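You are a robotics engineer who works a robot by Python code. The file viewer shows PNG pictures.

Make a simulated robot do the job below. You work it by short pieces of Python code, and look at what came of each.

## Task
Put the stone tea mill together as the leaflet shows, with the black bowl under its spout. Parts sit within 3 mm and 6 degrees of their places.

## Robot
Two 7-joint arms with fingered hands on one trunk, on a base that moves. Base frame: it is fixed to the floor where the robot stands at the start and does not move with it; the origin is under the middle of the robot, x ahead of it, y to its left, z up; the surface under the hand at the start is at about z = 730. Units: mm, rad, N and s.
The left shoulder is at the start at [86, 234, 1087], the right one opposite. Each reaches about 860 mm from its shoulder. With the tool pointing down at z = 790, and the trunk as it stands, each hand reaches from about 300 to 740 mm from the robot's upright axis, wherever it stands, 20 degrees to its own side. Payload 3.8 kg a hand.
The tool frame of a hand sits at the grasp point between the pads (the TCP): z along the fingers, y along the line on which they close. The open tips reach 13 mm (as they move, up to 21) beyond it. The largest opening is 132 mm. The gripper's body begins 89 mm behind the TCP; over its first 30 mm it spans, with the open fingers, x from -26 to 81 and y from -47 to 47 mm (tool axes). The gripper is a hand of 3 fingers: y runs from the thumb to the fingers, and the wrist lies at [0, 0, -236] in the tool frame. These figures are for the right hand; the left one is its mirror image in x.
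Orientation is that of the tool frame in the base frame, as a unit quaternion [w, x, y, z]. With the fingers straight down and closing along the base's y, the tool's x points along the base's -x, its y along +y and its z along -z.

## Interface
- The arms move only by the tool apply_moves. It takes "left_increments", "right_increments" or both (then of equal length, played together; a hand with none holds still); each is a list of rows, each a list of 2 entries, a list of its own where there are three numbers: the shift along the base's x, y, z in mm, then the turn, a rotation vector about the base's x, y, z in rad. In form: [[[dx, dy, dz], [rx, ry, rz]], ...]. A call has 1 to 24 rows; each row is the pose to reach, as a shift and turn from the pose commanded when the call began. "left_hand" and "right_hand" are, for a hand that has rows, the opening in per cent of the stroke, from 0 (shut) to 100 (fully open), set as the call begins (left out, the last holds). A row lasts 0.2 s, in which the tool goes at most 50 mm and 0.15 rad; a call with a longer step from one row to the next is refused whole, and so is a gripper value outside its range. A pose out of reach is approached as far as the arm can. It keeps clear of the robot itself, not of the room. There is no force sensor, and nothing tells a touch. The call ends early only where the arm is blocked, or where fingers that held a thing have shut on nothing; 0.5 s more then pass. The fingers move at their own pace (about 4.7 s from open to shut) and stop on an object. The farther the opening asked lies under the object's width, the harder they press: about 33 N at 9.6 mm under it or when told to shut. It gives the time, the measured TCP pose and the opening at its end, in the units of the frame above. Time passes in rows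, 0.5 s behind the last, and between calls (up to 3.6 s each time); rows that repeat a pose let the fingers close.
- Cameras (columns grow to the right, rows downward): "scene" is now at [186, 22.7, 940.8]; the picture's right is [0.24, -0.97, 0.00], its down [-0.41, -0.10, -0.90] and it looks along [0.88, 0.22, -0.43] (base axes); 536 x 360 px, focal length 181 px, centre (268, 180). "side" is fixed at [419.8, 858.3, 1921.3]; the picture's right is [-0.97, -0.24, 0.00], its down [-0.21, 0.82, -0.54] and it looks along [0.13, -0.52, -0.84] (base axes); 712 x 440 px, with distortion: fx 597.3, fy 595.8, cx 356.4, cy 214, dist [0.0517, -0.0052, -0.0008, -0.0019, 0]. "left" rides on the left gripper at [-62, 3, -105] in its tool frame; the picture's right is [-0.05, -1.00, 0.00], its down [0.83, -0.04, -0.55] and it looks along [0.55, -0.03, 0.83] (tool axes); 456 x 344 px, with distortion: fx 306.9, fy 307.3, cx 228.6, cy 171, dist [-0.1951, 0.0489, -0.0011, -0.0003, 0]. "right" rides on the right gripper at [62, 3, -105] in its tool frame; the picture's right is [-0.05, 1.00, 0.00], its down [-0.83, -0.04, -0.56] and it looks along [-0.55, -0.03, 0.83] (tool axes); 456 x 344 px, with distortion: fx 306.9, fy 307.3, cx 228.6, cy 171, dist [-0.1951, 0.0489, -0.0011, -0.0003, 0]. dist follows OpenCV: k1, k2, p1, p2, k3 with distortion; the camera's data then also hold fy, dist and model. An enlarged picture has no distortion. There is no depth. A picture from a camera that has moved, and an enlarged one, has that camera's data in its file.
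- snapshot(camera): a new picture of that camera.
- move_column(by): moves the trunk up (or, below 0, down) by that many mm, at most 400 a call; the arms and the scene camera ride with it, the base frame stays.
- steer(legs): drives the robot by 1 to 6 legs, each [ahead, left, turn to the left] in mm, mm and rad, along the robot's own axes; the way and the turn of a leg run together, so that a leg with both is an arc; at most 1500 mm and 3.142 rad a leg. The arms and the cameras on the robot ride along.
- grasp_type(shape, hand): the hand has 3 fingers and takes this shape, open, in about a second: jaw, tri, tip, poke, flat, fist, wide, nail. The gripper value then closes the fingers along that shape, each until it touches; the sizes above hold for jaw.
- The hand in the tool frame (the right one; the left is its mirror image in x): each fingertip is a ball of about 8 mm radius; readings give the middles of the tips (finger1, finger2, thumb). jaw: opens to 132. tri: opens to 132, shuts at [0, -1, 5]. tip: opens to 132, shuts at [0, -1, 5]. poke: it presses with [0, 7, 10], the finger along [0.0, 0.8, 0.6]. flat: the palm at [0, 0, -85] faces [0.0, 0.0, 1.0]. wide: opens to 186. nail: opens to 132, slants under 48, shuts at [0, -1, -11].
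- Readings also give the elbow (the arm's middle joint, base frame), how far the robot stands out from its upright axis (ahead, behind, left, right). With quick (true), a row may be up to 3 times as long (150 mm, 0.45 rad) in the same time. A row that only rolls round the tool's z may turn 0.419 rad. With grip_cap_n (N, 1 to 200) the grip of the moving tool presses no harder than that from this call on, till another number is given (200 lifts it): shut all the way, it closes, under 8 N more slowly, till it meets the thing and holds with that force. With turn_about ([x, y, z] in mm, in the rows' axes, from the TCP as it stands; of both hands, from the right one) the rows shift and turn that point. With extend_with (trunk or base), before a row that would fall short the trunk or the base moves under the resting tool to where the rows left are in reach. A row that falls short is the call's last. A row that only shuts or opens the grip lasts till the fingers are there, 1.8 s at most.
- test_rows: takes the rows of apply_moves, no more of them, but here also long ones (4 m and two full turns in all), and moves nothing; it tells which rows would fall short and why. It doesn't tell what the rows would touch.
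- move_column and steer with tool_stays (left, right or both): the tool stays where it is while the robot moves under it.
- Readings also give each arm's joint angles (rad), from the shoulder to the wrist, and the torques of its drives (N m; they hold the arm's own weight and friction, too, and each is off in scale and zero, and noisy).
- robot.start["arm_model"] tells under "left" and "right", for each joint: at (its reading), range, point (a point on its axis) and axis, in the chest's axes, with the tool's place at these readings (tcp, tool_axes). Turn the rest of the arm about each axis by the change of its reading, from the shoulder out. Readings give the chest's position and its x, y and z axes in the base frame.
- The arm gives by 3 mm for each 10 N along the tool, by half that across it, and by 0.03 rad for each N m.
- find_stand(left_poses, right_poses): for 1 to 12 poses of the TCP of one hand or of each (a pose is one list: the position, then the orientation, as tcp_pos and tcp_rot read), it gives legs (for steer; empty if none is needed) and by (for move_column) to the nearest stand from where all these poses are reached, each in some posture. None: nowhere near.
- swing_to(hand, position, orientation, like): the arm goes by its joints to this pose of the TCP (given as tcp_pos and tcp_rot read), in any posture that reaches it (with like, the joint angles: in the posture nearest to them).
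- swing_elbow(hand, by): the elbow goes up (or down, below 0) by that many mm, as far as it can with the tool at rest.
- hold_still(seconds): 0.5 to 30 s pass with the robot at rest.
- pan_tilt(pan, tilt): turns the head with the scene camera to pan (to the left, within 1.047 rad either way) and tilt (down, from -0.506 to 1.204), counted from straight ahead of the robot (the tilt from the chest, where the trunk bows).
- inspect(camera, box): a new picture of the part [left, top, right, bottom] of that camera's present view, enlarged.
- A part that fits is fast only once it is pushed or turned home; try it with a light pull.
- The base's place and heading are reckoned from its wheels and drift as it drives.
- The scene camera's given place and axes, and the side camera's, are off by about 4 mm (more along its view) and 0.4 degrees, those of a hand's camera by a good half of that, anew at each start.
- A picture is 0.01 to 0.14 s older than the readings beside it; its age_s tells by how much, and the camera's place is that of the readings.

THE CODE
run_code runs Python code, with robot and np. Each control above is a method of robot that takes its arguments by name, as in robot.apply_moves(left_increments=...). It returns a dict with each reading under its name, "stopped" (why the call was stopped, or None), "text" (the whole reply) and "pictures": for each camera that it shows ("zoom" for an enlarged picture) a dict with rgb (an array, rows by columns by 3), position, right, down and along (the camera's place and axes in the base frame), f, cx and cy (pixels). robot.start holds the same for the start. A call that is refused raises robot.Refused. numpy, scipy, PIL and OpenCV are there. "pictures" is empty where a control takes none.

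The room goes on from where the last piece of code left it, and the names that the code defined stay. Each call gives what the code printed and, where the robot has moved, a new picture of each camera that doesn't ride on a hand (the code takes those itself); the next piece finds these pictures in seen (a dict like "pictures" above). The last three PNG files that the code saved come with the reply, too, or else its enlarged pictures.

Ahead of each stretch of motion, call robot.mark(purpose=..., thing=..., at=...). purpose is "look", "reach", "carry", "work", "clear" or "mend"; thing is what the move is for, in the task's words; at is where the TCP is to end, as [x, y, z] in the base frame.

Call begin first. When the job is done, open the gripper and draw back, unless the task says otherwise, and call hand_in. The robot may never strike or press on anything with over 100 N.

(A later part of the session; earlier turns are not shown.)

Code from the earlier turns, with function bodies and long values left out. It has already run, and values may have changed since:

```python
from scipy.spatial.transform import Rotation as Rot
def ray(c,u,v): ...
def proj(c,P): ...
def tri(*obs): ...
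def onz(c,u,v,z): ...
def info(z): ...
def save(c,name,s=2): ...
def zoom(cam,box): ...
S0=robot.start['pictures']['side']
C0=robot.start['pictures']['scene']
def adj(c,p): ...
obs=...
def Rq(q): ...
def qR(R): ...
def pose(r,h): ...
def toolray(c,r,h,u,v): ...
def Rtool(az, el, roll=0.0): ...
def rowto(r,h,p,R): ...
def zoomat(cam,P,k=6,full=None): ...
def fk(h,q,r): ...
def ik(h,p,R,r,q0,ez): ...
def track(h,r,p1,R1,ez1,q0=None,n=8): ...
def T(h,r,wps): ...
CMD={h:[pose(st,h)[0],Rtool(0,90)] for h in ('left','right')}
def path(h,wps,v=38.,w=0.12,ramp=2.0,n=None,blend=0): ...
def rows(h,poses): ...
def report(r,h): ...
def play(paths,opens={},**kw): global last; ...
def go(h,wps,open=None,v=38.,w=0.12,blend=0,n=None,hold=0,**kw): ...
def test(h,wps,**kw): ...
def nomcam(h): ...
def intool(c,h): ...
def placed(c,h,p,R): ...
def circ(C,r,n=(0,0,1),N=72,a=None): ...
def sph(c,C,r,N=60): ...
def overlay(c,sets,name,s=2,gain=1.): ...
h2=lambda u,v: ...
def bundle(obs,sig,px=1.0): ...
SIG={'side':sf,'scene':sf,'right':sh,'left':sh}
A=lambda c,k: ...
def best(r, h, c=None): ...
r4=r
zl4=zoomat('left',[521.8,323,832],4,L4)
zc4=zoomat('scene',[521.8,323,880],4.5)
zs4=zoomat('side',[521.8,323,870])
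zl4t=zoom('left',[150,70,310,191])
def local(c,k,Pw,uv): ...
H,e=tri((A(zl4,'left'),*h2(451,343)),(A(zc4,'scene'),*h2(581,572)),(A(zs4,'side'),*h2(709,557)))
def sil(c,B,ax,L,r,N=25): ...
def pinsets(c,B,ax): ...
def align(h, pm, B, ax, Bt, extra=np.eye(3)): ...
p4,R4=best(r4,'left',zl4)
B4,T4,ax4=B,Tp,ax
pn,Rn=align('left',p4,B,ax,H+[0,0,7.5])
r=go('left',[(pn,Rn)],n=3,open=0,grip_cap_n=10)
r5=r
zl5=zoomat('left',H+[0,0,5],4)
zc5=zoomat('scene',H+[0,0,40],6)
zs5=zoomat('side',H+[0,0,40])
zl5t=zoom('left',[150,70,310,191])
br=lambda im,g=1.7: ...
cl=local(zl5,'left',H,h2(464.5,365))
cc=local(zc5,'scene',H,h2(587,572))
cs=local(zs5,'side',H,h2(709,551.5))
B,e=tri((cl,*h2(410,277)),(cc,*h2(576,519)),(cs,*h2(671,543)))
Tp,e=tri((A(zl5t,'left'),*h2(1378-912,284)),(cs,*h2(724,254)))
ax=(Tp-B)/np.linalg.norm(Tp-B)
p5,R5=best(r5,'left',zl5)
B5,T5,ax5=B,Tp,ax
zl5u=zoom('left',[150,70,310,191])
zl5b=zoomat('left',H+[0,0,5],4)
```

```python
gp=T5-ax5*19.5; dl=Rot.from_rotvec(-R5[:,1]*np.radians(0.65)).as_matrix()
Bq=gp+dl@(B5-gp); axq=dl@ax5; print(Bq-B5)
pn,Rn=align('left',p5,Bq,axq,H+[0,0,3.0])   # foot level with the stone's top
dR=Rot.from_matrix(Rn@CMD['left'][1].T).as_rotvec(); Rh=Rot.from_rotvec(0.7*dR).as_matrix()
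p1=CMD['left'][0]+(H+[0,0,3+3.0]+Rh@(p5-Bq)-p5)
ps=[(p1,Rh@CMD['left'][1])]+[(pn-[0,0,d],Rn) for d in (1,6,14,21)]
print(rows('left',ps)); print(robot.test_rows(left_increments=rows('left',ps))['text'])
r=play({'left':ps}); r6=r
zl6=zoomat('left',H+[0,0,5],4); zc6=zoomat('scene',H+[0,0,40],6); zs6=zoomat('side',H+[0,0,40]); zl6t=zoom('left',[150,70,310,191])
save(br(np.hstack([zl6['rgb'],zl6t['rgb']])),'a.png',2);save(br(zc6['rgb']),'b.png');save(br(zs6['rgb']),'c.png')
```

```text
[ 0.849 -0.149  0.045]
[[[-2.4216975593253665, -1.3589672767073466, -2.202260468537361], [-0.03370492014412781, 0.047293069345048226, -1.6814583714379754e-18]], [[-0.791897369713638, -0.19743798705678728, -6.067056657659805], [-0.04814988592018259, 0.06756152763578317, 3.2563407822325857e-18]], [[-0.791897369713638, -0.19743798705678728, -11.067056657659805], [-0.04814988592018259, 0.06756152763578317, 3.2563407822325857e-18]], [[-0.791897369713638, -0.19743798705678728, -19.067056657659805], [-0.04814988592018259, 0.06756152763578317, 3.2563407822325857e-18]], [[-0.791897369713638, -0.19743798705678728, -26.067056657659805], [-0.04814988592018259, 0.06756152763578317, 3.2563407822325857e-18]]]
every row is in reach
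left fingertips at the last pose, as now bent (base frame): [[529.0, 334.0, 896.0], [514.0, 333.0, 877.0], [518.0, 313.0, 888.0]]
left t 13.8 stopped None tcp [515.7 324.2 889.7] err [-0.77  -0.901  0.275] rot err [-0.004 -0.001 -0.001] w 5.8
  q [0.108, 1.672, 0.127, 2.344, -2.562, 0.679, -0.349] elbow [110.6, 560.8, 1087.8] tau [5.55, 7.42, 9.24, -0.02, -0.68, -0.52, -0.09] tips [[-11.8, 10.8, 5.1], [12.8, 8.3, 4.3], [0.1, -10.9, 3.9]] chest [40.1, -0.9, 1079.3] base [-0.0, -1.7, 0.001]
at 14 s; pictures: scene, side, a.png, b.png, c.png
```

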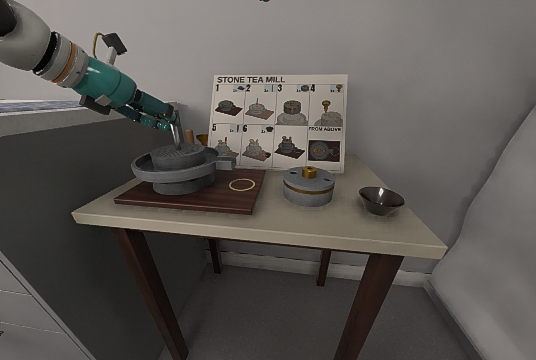

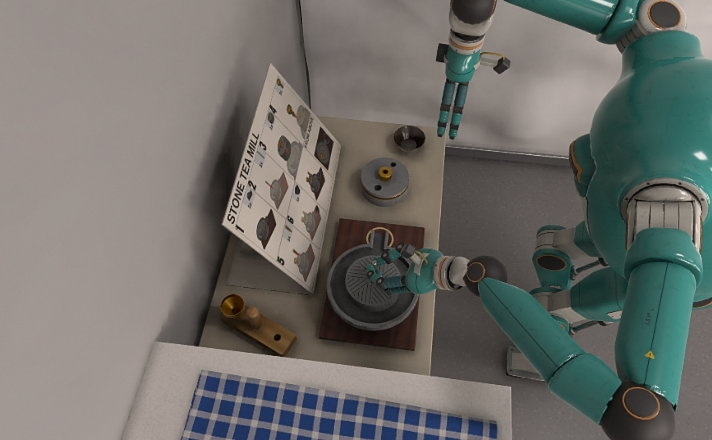

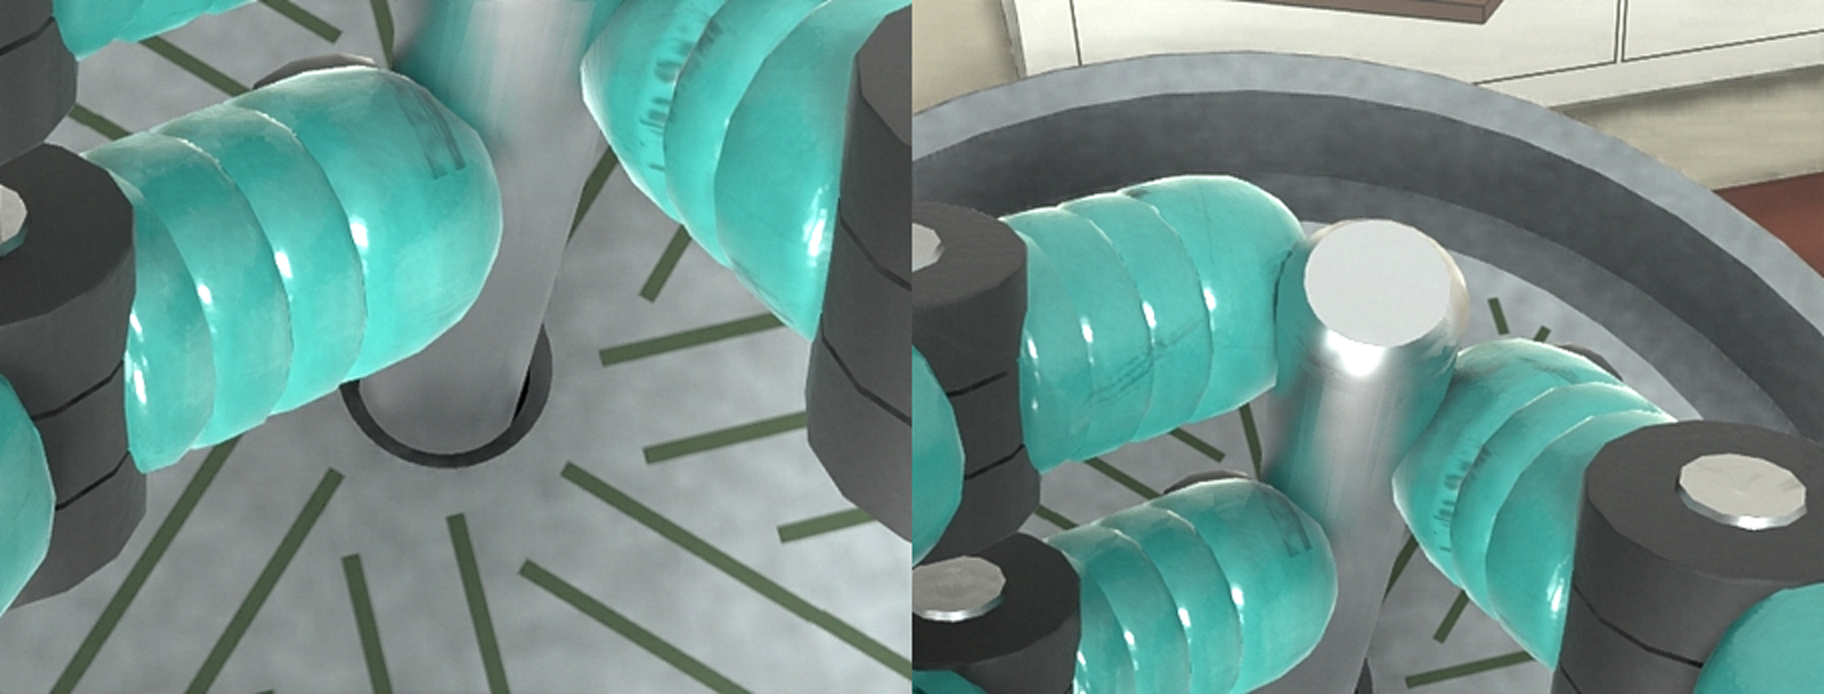

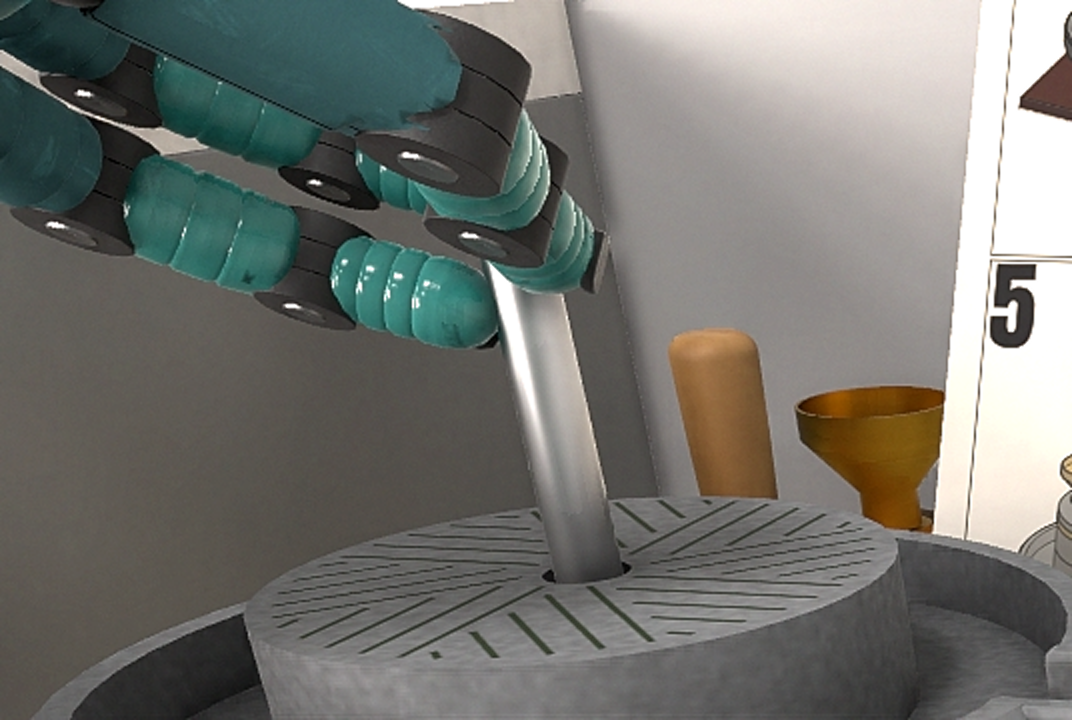

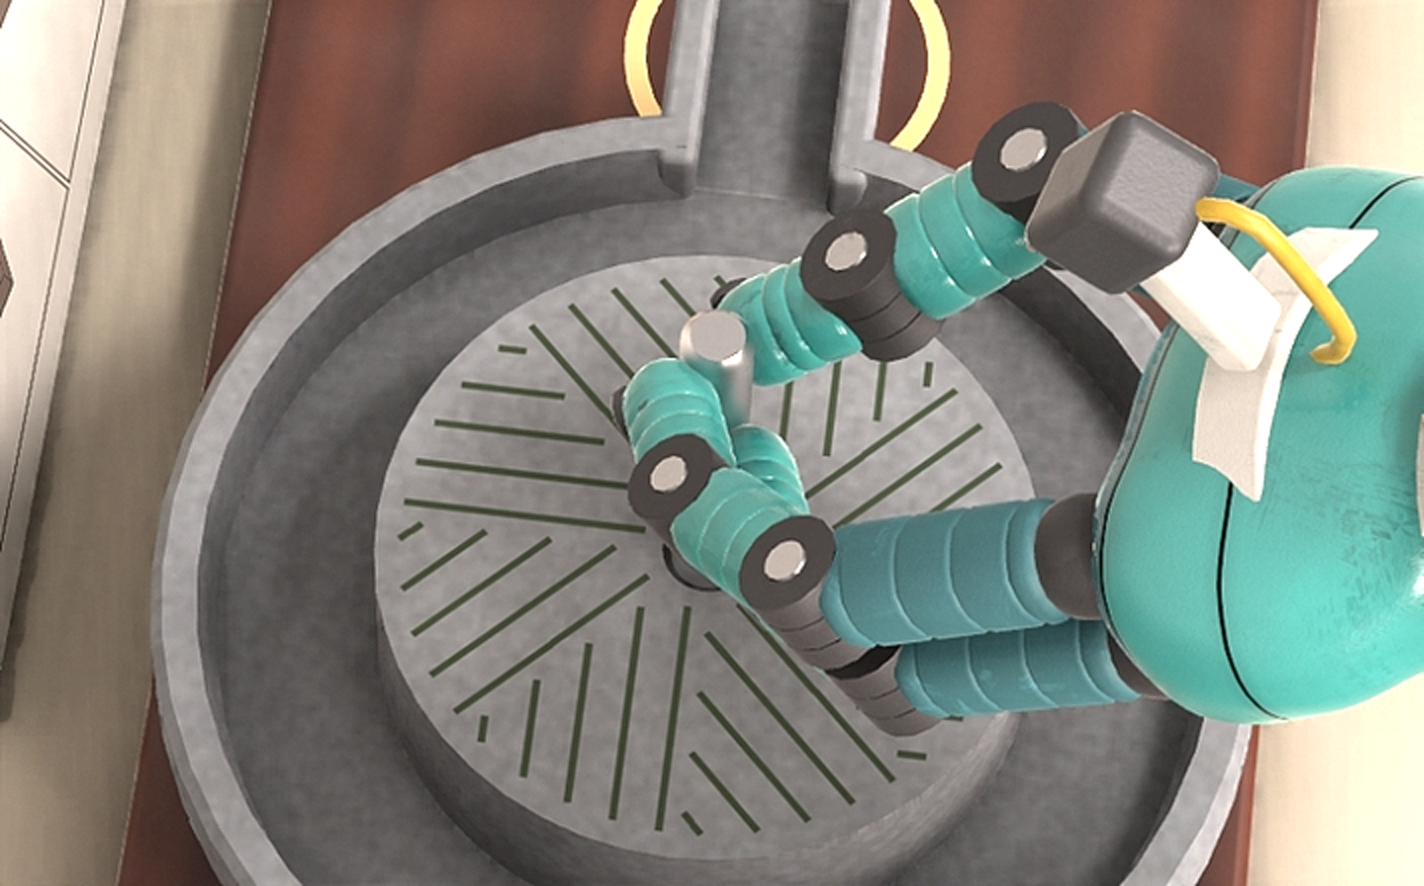

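```python
print(tri((A(zl6t,'left'),*h2(1379-912,283)),(A(zs6,'side'),*h2(717,334))))
robot.mark(purpose='work',thing='pin (axle), pressed home in the lower stone',at=[516,325,876])
r=go('left',[(CMD['left'][0]+[0.2,0.3,-13],CMD['left'][1])],n=3); r7=r
zc7=zoomat('scene',H+[0,0,40],6); zs7=zoomat('side',H+[0,0,40]); zl7t=zoom('left',[150,70,310,191])
save(br(np.hstack([zl6t['rgb'],zl7t['rgb']])),'a.png',2);save(br(zc7['rgb']),'b.png');save(br(zs7['rgb']),'c.png')
```

```text
(array([522.133, 324.14 , 906.369]), [0.23, 0.23])
left t 14.6 stopped None tcp [516.2 322.3 881.3] err [-0.47  -3.101  4.875] rot err [-0.002 -0.009 -0.001] w 6.1
  q [0.154, 1.641, 0.061, 2.34, -2.604, 0.681, -0.351] elbow [109.8, 563.1, 1076.1] tau [3.6, 7.09, 5.05, 0.14, 0.14, 0.09, -0.09] tips [[-11.8, 10.8, 5.1], [12.8, 8.3, 4.3], [0.1, -10.9, 3.9]] chest [39.6, -1.1, 1079.5] base [-0.0, -1.7, 0.001]
at 15 s; pictures: scene, side, a.png, b.png, c.png
```

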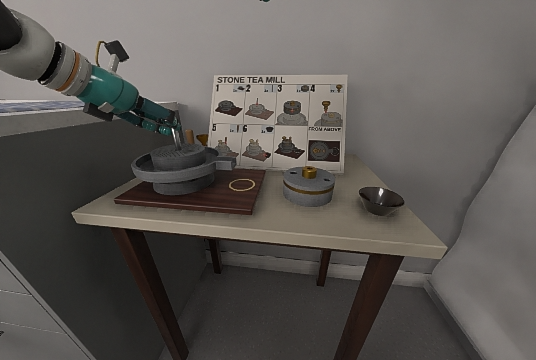

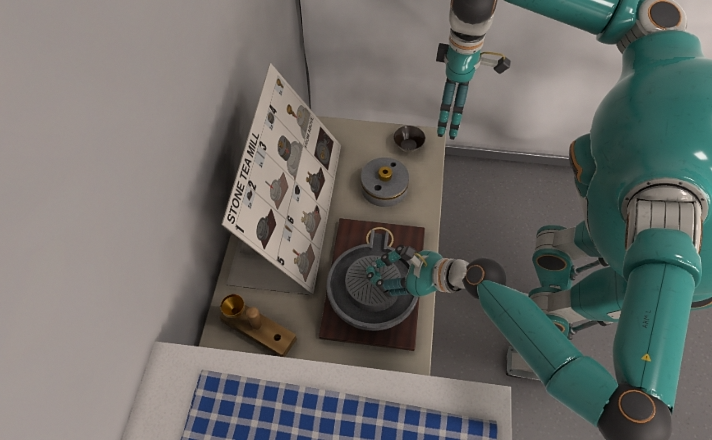

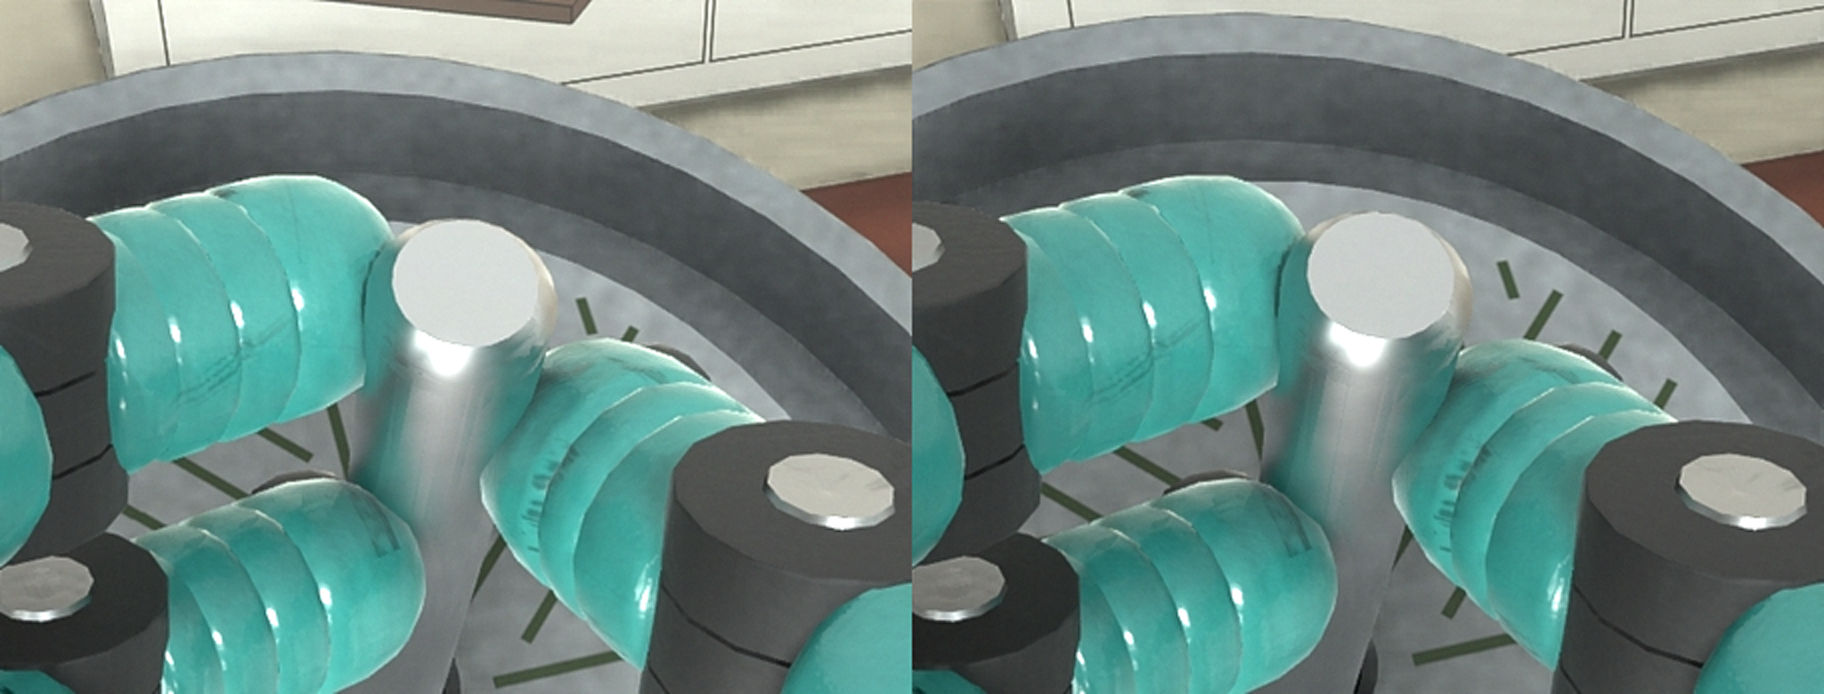

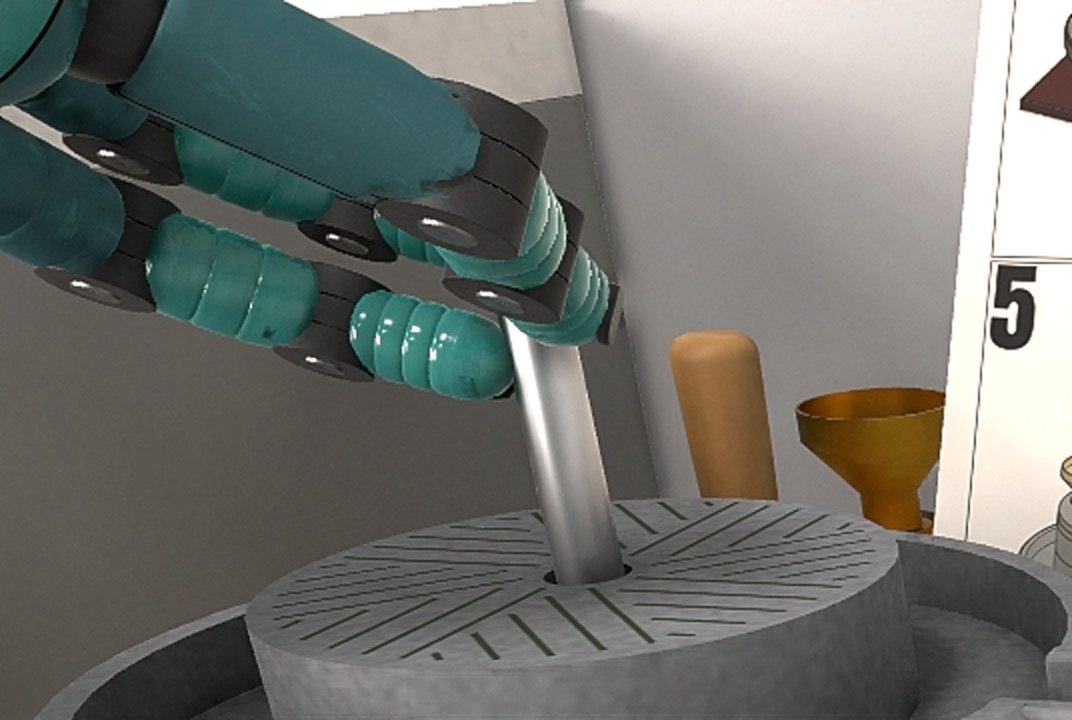

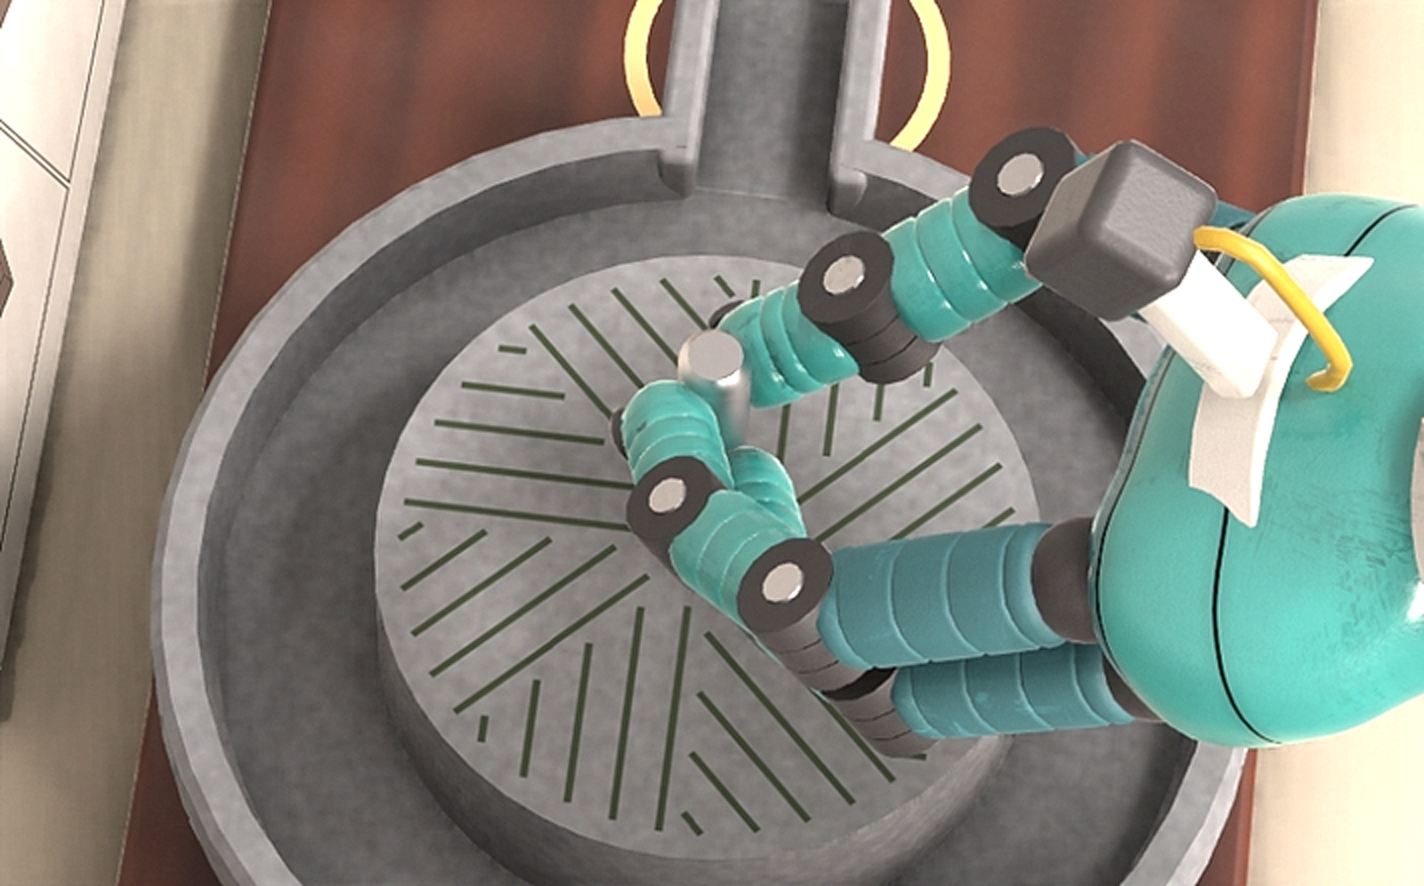

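```python
print(tri((A(zl7t,'left'),*h2(1381-912,275)),(A(zs7,'side'),*h2(715,355))))
Sa=A(S0,'side');Ca=A(C0,'scene')
print([onz(Sa,u,v,0) for u,v in ((505,160),(570,168))]); print([onz(Ca,u,v,0) for u,v in ((428,287),(450,325),(475,358),(215,264))])
a=zoom('scene',[336,90,536,360]); b=zoom('side',[290,0,712,260]); c=robot.snapshot(camera='right')['pictures']['right']
save(br(a['rgb']),'a.png',1);save(br(b['rgb'],1.3),'b.png',1); save(c,'c.png',1)
```

```text
(array([522.874, 321.876, 895.608]), [0.21, 0.21])
[array([ 206.962, -737.462,   -0.   ]), array([ -48.4  , -758.933,    0.   ])]
[array([1016.473, -664.684,   -0.   ]), array([ 832.086, -667.521,    0.   ]), array([ 720.921, -692.091,   -0.   ]), array([857.231, 528.194,   0.   ])]
at 15 s; pictures: a.png, b.png, c.png
```

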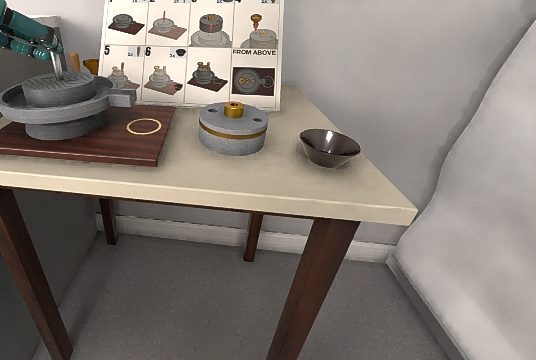

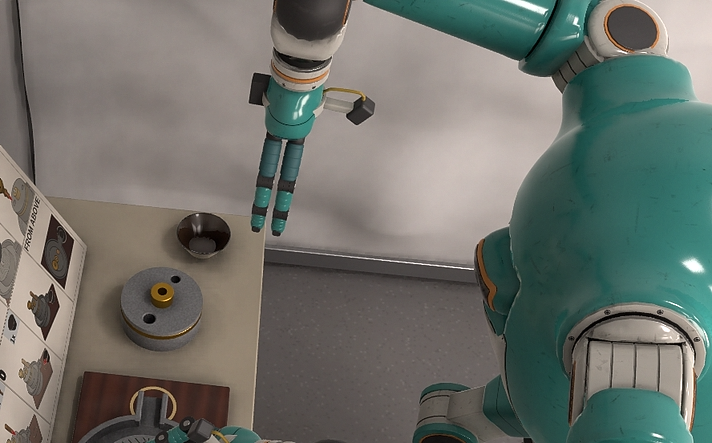

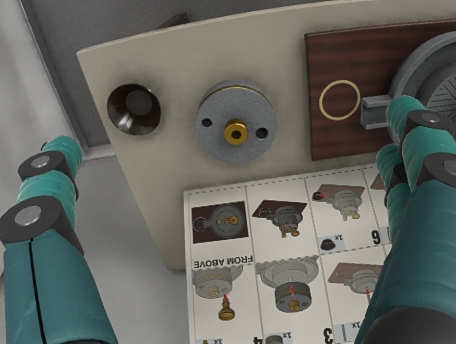

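```python
pc,Rc=CMD['left']; Gs=Rtool(-15,90)
wl=[(pc+[-28,0,62],Rtool(-10,42)),([530,190,935],Rtool(-12,65)),([563.5,27,825],Gs)]
wr=[([420,-195,950],Rtool(0,90))]
print(robot.test_rows(left_increments=rows('left',[(np.array(p,float),R) for p,R in wl+[([563.5,27,765],Gs),([563,27,945],Gs),([523,324,945],Rtool(7,90)),([523,324,860],Rtool(7,90))]]),right_increments=rows('right',[(np.array(wr[0][0],float),wr[0][1])]*7))['text'])
robot.mark(purpose='clear',thing='pin (axle)',at=[float(x) for x in wl[0][0]])
r=go('left',[(pc+[0,-0.5,4],Rc)],n=1,hold=2,open=34)
```

```text
every row is in reach
left fingertips at the last pose, as now bent (base frame): [[533.0, 336.0, 855.0], [510.0, 331.0, 855.0], [524.0, 312.0, 856.0]]
right fingertips at the last pose, as now bent (base frame): [[408.0, -121.0, 945.0], [432.0, -121.0, 945.0], [420.0, -270.0, 946.0]]
left t 15.7 stopped None tcp [516.1 322.4 881.5] err [-0.57  -2.501  1.075] rot err [-0.005 -0.003  0.001] w 32.0
  q [0.15, 1.648, 0.068, 2.342, -2.592, 0.682, -0.351] elbow [109.8, 562.3, 1079.4] tau [5.55, 7.8, 8.59, 0.36, -0.54, -0.38, -0.05] tips [[-11.2, 23.8, 4.5], [11.6, 22.7, 5.7], [-0.2, -25.6, 4.3]] chest [40.1, -0.9, 1079.3] base [-0.0, -1.7, 0.001]
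at 16 s; pictures: scene, side
```

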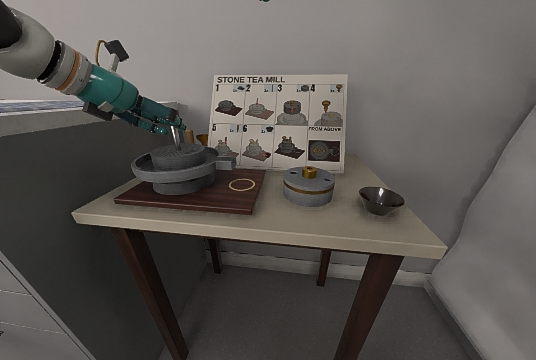

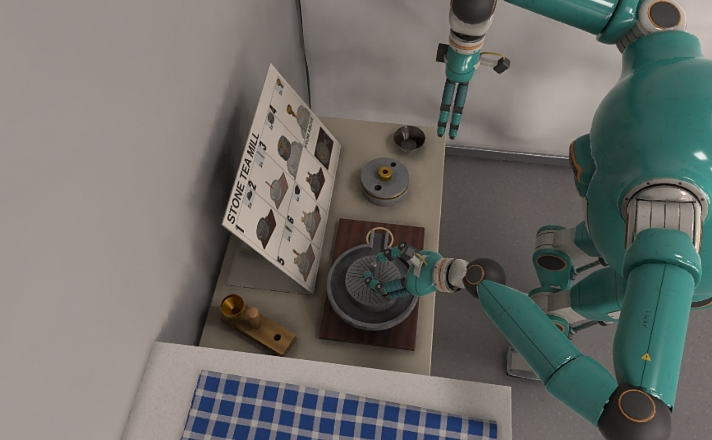

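```python
robot.mark(purpose='reach',thing='upper stone',at=[563,26,767])
pl=path('left',wl,v=32,w=0.1,blend=1.1); pr=path('right',wr,n=len(pl)-4); pr+= [pr[-1]]*4; print(len(pl))
r=play({'left':pl,'right':pr},{'left':132}); r8=r
L8=robot.snapshot(camera='left')['pictures']['left']; zl8=zoomat('left',[563,26,778],1.7,L8)
zs8=zoomat('side',H+[0,0,40]); zc8=zoomat('scene',H+[0,0,40],6)
save(br(zl8['rgb'],1.4),'a.png');save(br(zs8['rgb']),'b.png');save(br(zc8['rgb']),'c.png')
```

```text
15
left t 20.2 stopped None tcp [563.4  25.8 825.8] err [-0.1 -1.2  0.8] rot err [ 0.002  0.002 -0.001] w 131.8
  q [1.738, 0.562, -0.988, 1.342, -1.84, 1.747, -0.747] elbow [399.5, 270.0, 1015.7] tau [17.67, 3.42, 8.63, 1.16, -0.12, -0.15, 0.02] tips [[-12.0, 74.6, 4.6], [12.3, 74.0, 5.5], [-0.3, -76.1, 3.2]] chest [40.2, -0.9, 1079.0] base [-0.0, -1.7, 0.001]
right t 20.2 stopped None tcp [ 419.8 -194.6  950.8] err [-0.2  0.4  0.8] rot err [ 0.     0.002 -0.002] w 131.6
  q [1.916, 1.347, -1.079, 2.14, 1.843, -1.681, -0.302] elbow [305.6, -465.7, 1149.0] tau [10.56, 4.37, 6.06, -1.58, -0.09, 0.04, 0.0] tips [[11.8, 73.6, 4.7], [-12.7, 73.7, 5.3], [0.3, -74.9, 3.6]] chest [40.2, -0.9, 1079.0] base [-0.0, -1.7, 0.001]
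at 20 s; pictures: scene, side, a.png, b.png, c.png
```

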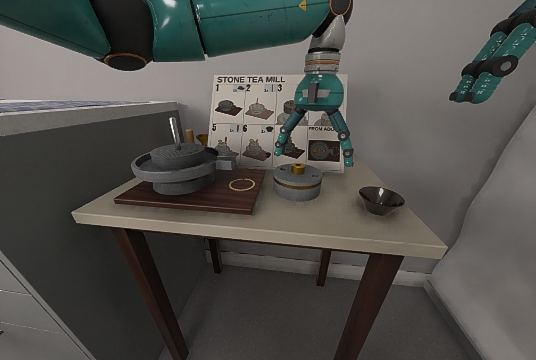

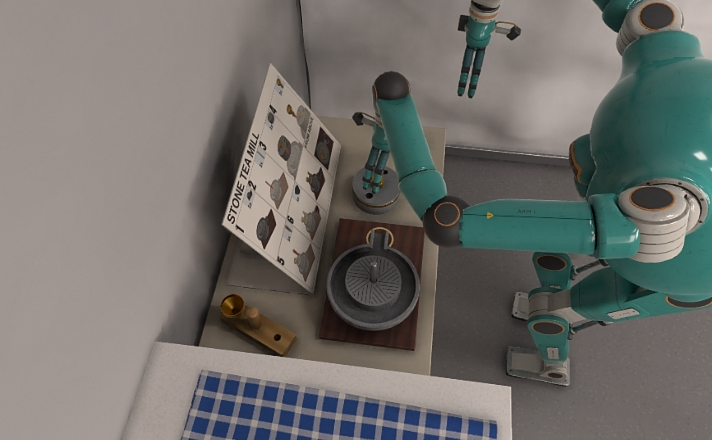

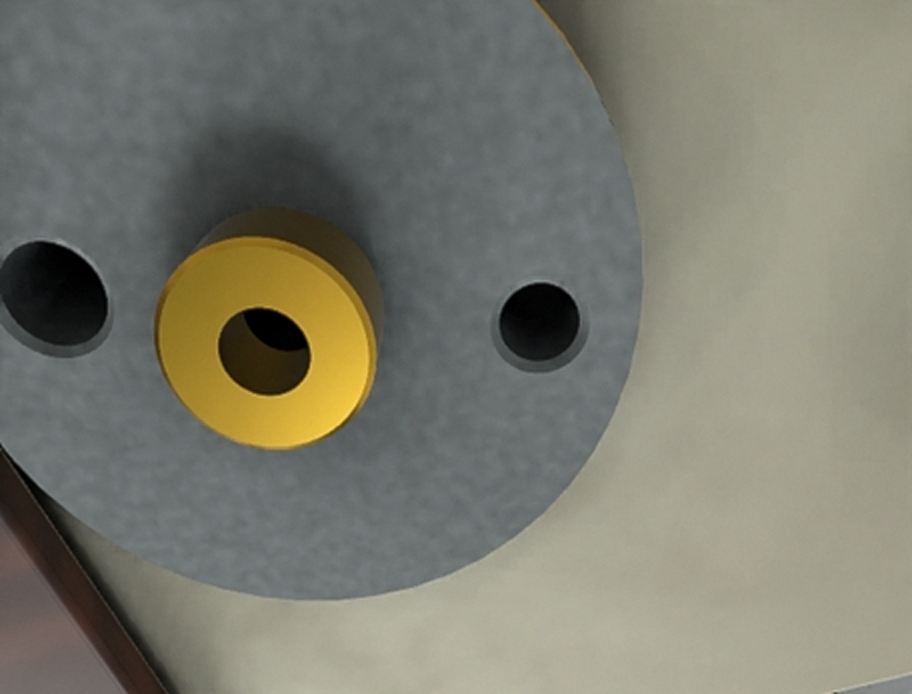

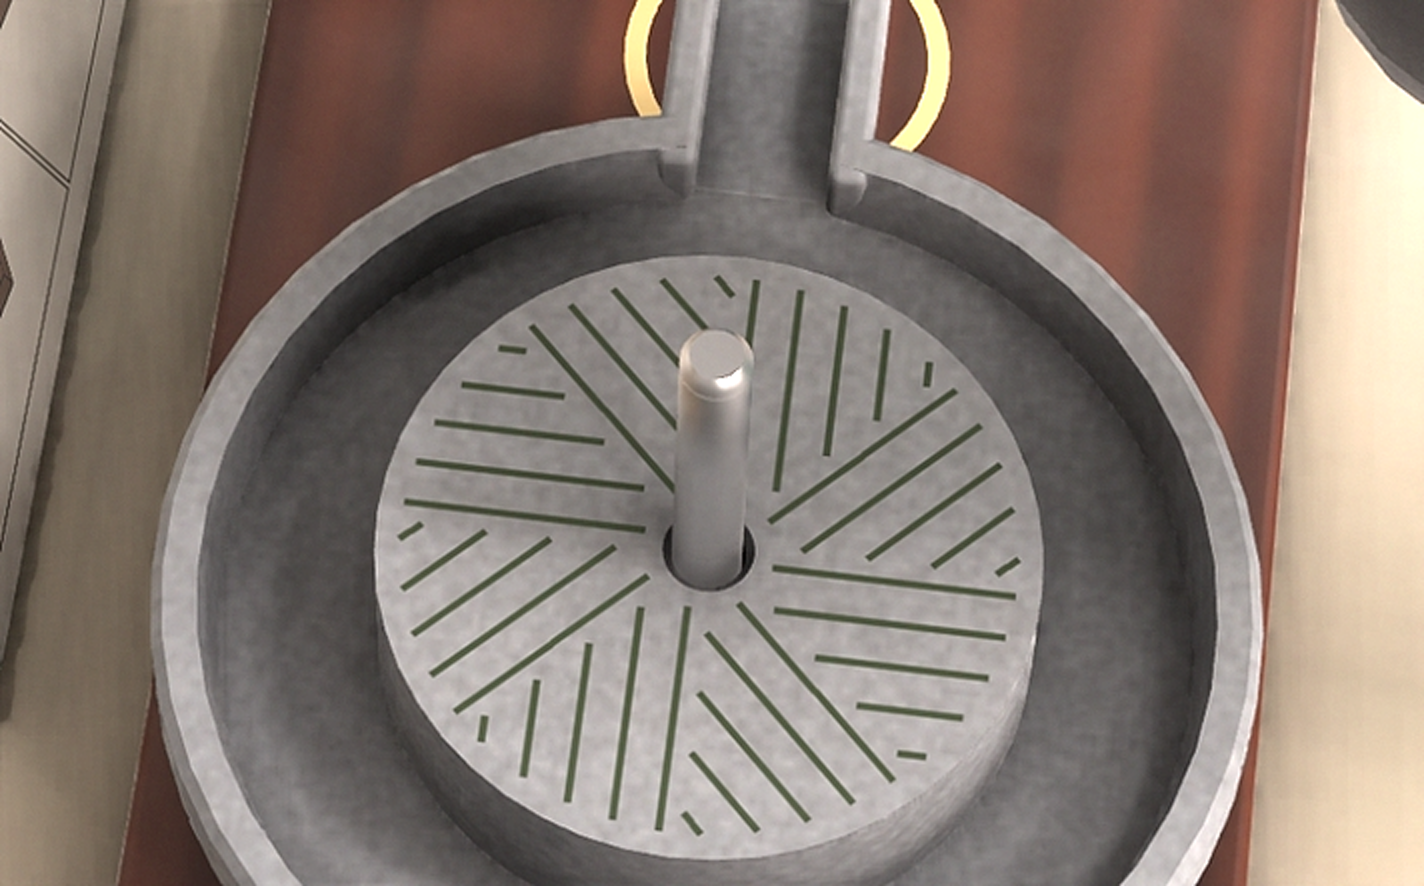

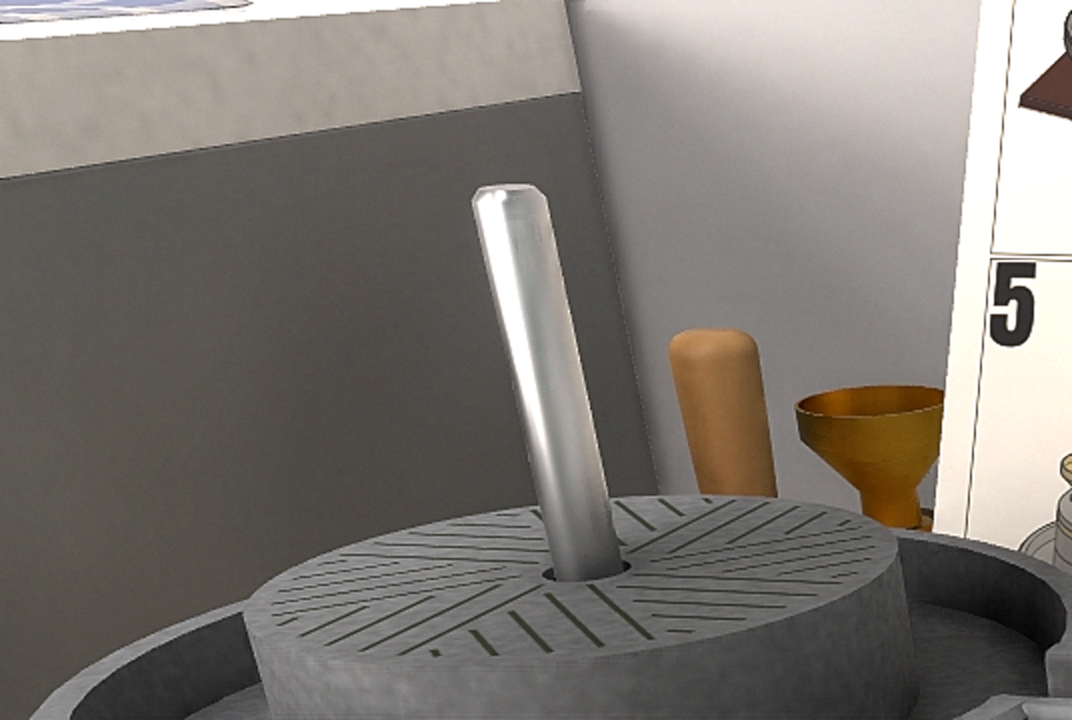

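```python
L8=robot.snapshot(camera='left')['pictures']['left']; save(br(L8['rgb'],1.2),'a.png')
zc8s=zoomat('scene',[575,45,775],5); zs8s=zoomat('side',[575,45,775],5)
save(br(zc8s['rgb']),'b.png');save(br(zs8s['rgb']),'c.png')
print(r8['text'])
c=A(zl8,'left'); print(onz(c,*h2(264.5,351),796),onz(c,*h2(54,297),777.3),onz(c,*h2(540,325),777.3))
print('pin top',tri((A(zs8,'side'),*h2(717,353)),(A(zc8,'scene'),*h2(507,186))))
```

```text
time_s: 20.2
left_tcp_pos: [563.4, 25.8, 825.8]
left_tcp_rot: [-0.001, 0.131, 0.991, 0.001]
left_gripper_width: 131.8
left_shape: jaw
left_fingertips: [[-12.0, 74.6, 4.6], [12.3, 74.0, 5.5], [-0.3, -76.1, 3.2]]
left_joint angles: [1.738, 0.562, -0.988, 1.342, -1.84, 1.747, -0.747]
left_joint torques: [17.67, 3.42, 8.63, 1.16, -0.12, -0.15, 0.02]
left_elbow: [399.5, 270.0, 1015.7]
right_tcp_pos: [419.8, -194.6, 950.8]
right_tcp_rot: [-0.001, 0.001, 1.0, 0.0]
right_gripper_width: 131.6
right_shape: jaw
right_fingertips: [[11.8, 73.6, 4.7], [-12.7, 73.7, 5.3], [0.3, -74.9, 3.6]]
right_joint angles: [1.916, 1.347, -1.079, 2.14, 1.843, -1.681, -0.302]
right_joint torques: [10.56, 4.37, 6.06, -1.58, -0.09, 0.04, 0.0]
right_elbow: [305.6, -465.7, 1149.0]
left joints allow a turn about the tool's z of: [2.269, -3.84]
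right joints allow a turn about the tool's z of: [3.316, -2.618]
trunk travel left (down, up): [-380.0, 101.0]
robot x, y, heading: [-0.0, -1.7, 0.001]
stands out: [651.0, 280.0, 345.0, 531.0]
chest position: [40.2, -0.9, 1079.0]
chest axes: [[0.8965, 0.0, -0.443], [0.0, 1.0, 0.0], [0.443, 0.0, 0.8965]]
head pan, tilt: [0.246, 0.44]
[578.436  50.519 796.   ] [587.866  85.677 777.3  ] [567.239  11.357 777.3  ]
pin top (array([522.519, 322.217, 896.991]), [0.18, 0.18])
at 20 s; pictures: a.png, b.png, c.png
```

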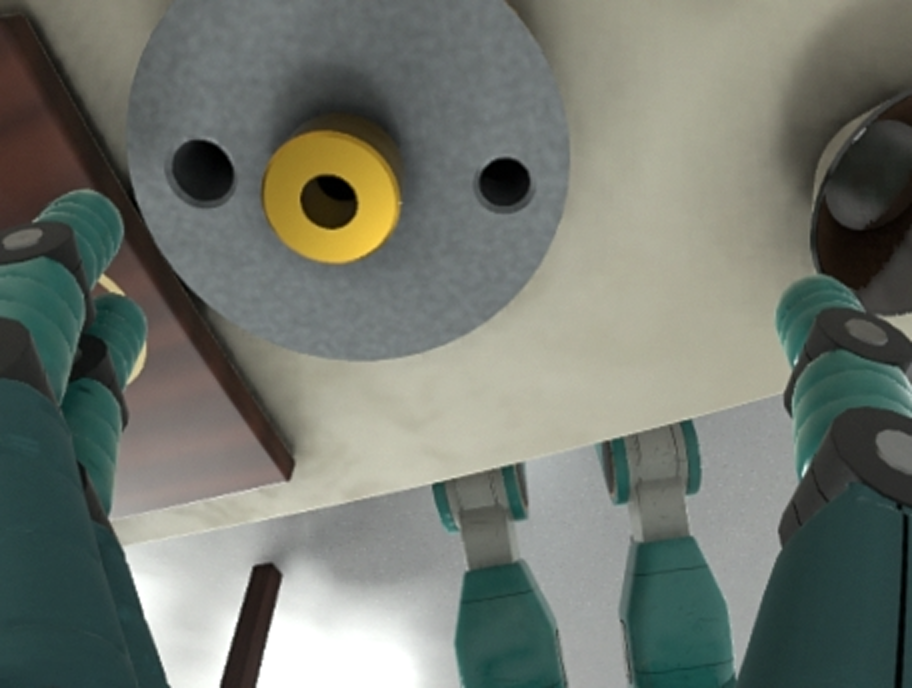

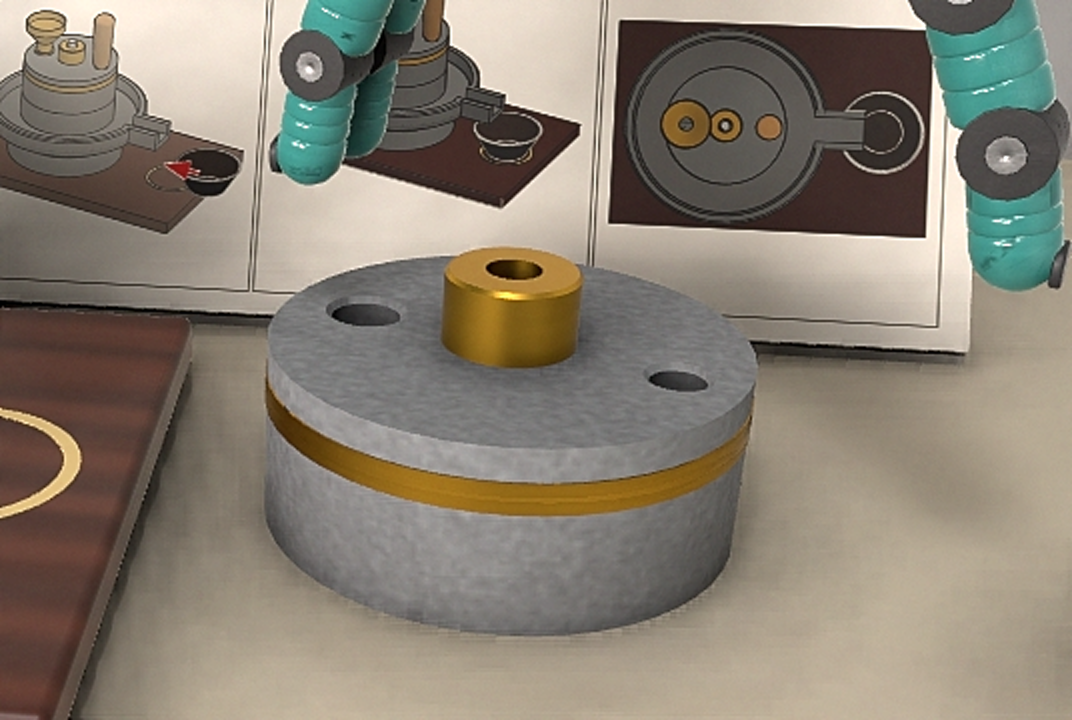

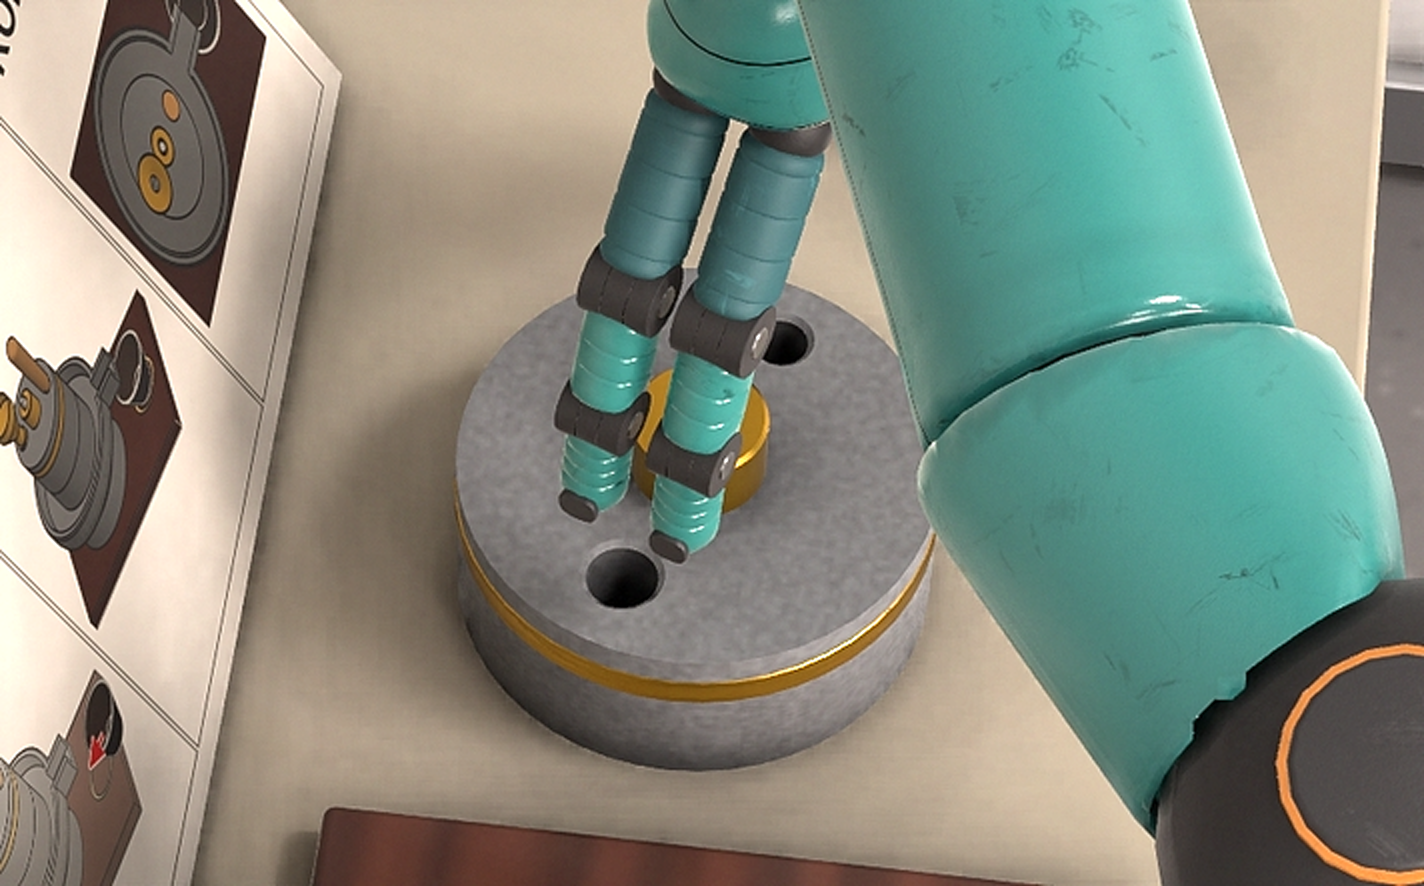

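```python
obs['hub2']=[('left',zl8,*h2(264.5,351)),('scene',zc8s,*h2(514.5,268.5))]
obs['big2']=[('left',zl8,*h2(54,297)),('scene',zc8s,*h2(365.5,311)),('side',zs8s,*h2(621.5,575))]
obs['small2']=[('left',zl8,*h2(540,325)),('scene',zc8s,*h2(679,378)),('side',zs8s,*h2(781,338))]
obs['hole']+= [('left',zl4,*h2(451,343)),('left',zl5,*h2(464.5,365)),('scene',zc5,*h2(587,572)),('side',zs5,*h2(709,551.5))]
obs['pin2']=[('side',zs8,*h2(717,353)),('scene',zc8,*h2(507,186))]
cp,P,s,sd,pp=bundle(obs,SIG); print(cp, np.sqrt(np.mean(s.fun**2)))
for n in ('hole','pin2','ring','hub2','big2','small2','bc1','bc2','bc3'): print(n,P[n],sd[n])
ang=lambda a,b: np.degrees(np.arctan2(*(a-b)[[1,0]]))
print(ang(P['big2'],P['small2']),ang(P['hole'],P['ring']),ang(P['bc2'],P['bc1']),ang(P['bc3'],P['bc1']),np.linalg.norm((P['big2']-P['hub2'])[:2]),np.linalg.norm((P['small2']-P['hub2'])[:2]))
S=P['hub2'].copy(); zt=(P['big2'][2]+P['small2'][2])/2
sets=[circ([S[0],S[1],zt],56.5),circ([S[0],S[1],732],56.5),circ(S,6.6,N=24),circ([S[0],S[1],762],56.5)]
overlay(A(L8,'left'),sets,'a.png');overlay(A(zc8s,'scene'),sets,'b.png',gain=1.6);overlay(A(zs8s,'side'),sets,'c.png',gain=1.6)
```

```text
{'side': array([ 0.372, -0.648, -1.015,  0.001, -0.003,  0.   ]), 'scene': array([-0.804, -0.288, -6.888, -0.005, -0.004, -0.006]), 'right': array([-0.984,  1.089, -1.881, -0.001, -0.001,  0.   ]), 'left': array([ 0.232, -0.257,  6.28 , -0.001, -0.   ,  0.001])} 0.4303148786417633
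hole [522.405 322.864 826.071] [0.538 0.508 1.016]
pin2 [522.977 321.783 895.891] [0.613 0.78  1.085]
ring [539.236 178.769 747.392] [0.759 0.69  1.288]
hub2 [577.988  51.259 794.593] [0.679 0.66  1.079]
big2 [587.666  86.857 776.153] [0.644 0.652 0.989]
small2 [566.851  11.609 776.336] [0.675 0.683 1.113]
bc1 [446.496 121.983 744.748] [1.212 1.129 1.961]
bc2 [644.027 146.695 745.085] [1.66  1.319 2.221]
bc3 [413.857 414.257 744.847] [1.853 2.575 2.41 ]
74.53744480075099 96.66237389513327 7.130812762805058 96.37198943621186 36.89066429592993 41.18453067630081
at 20 s; pictures: a.png, b.png, c.png
```

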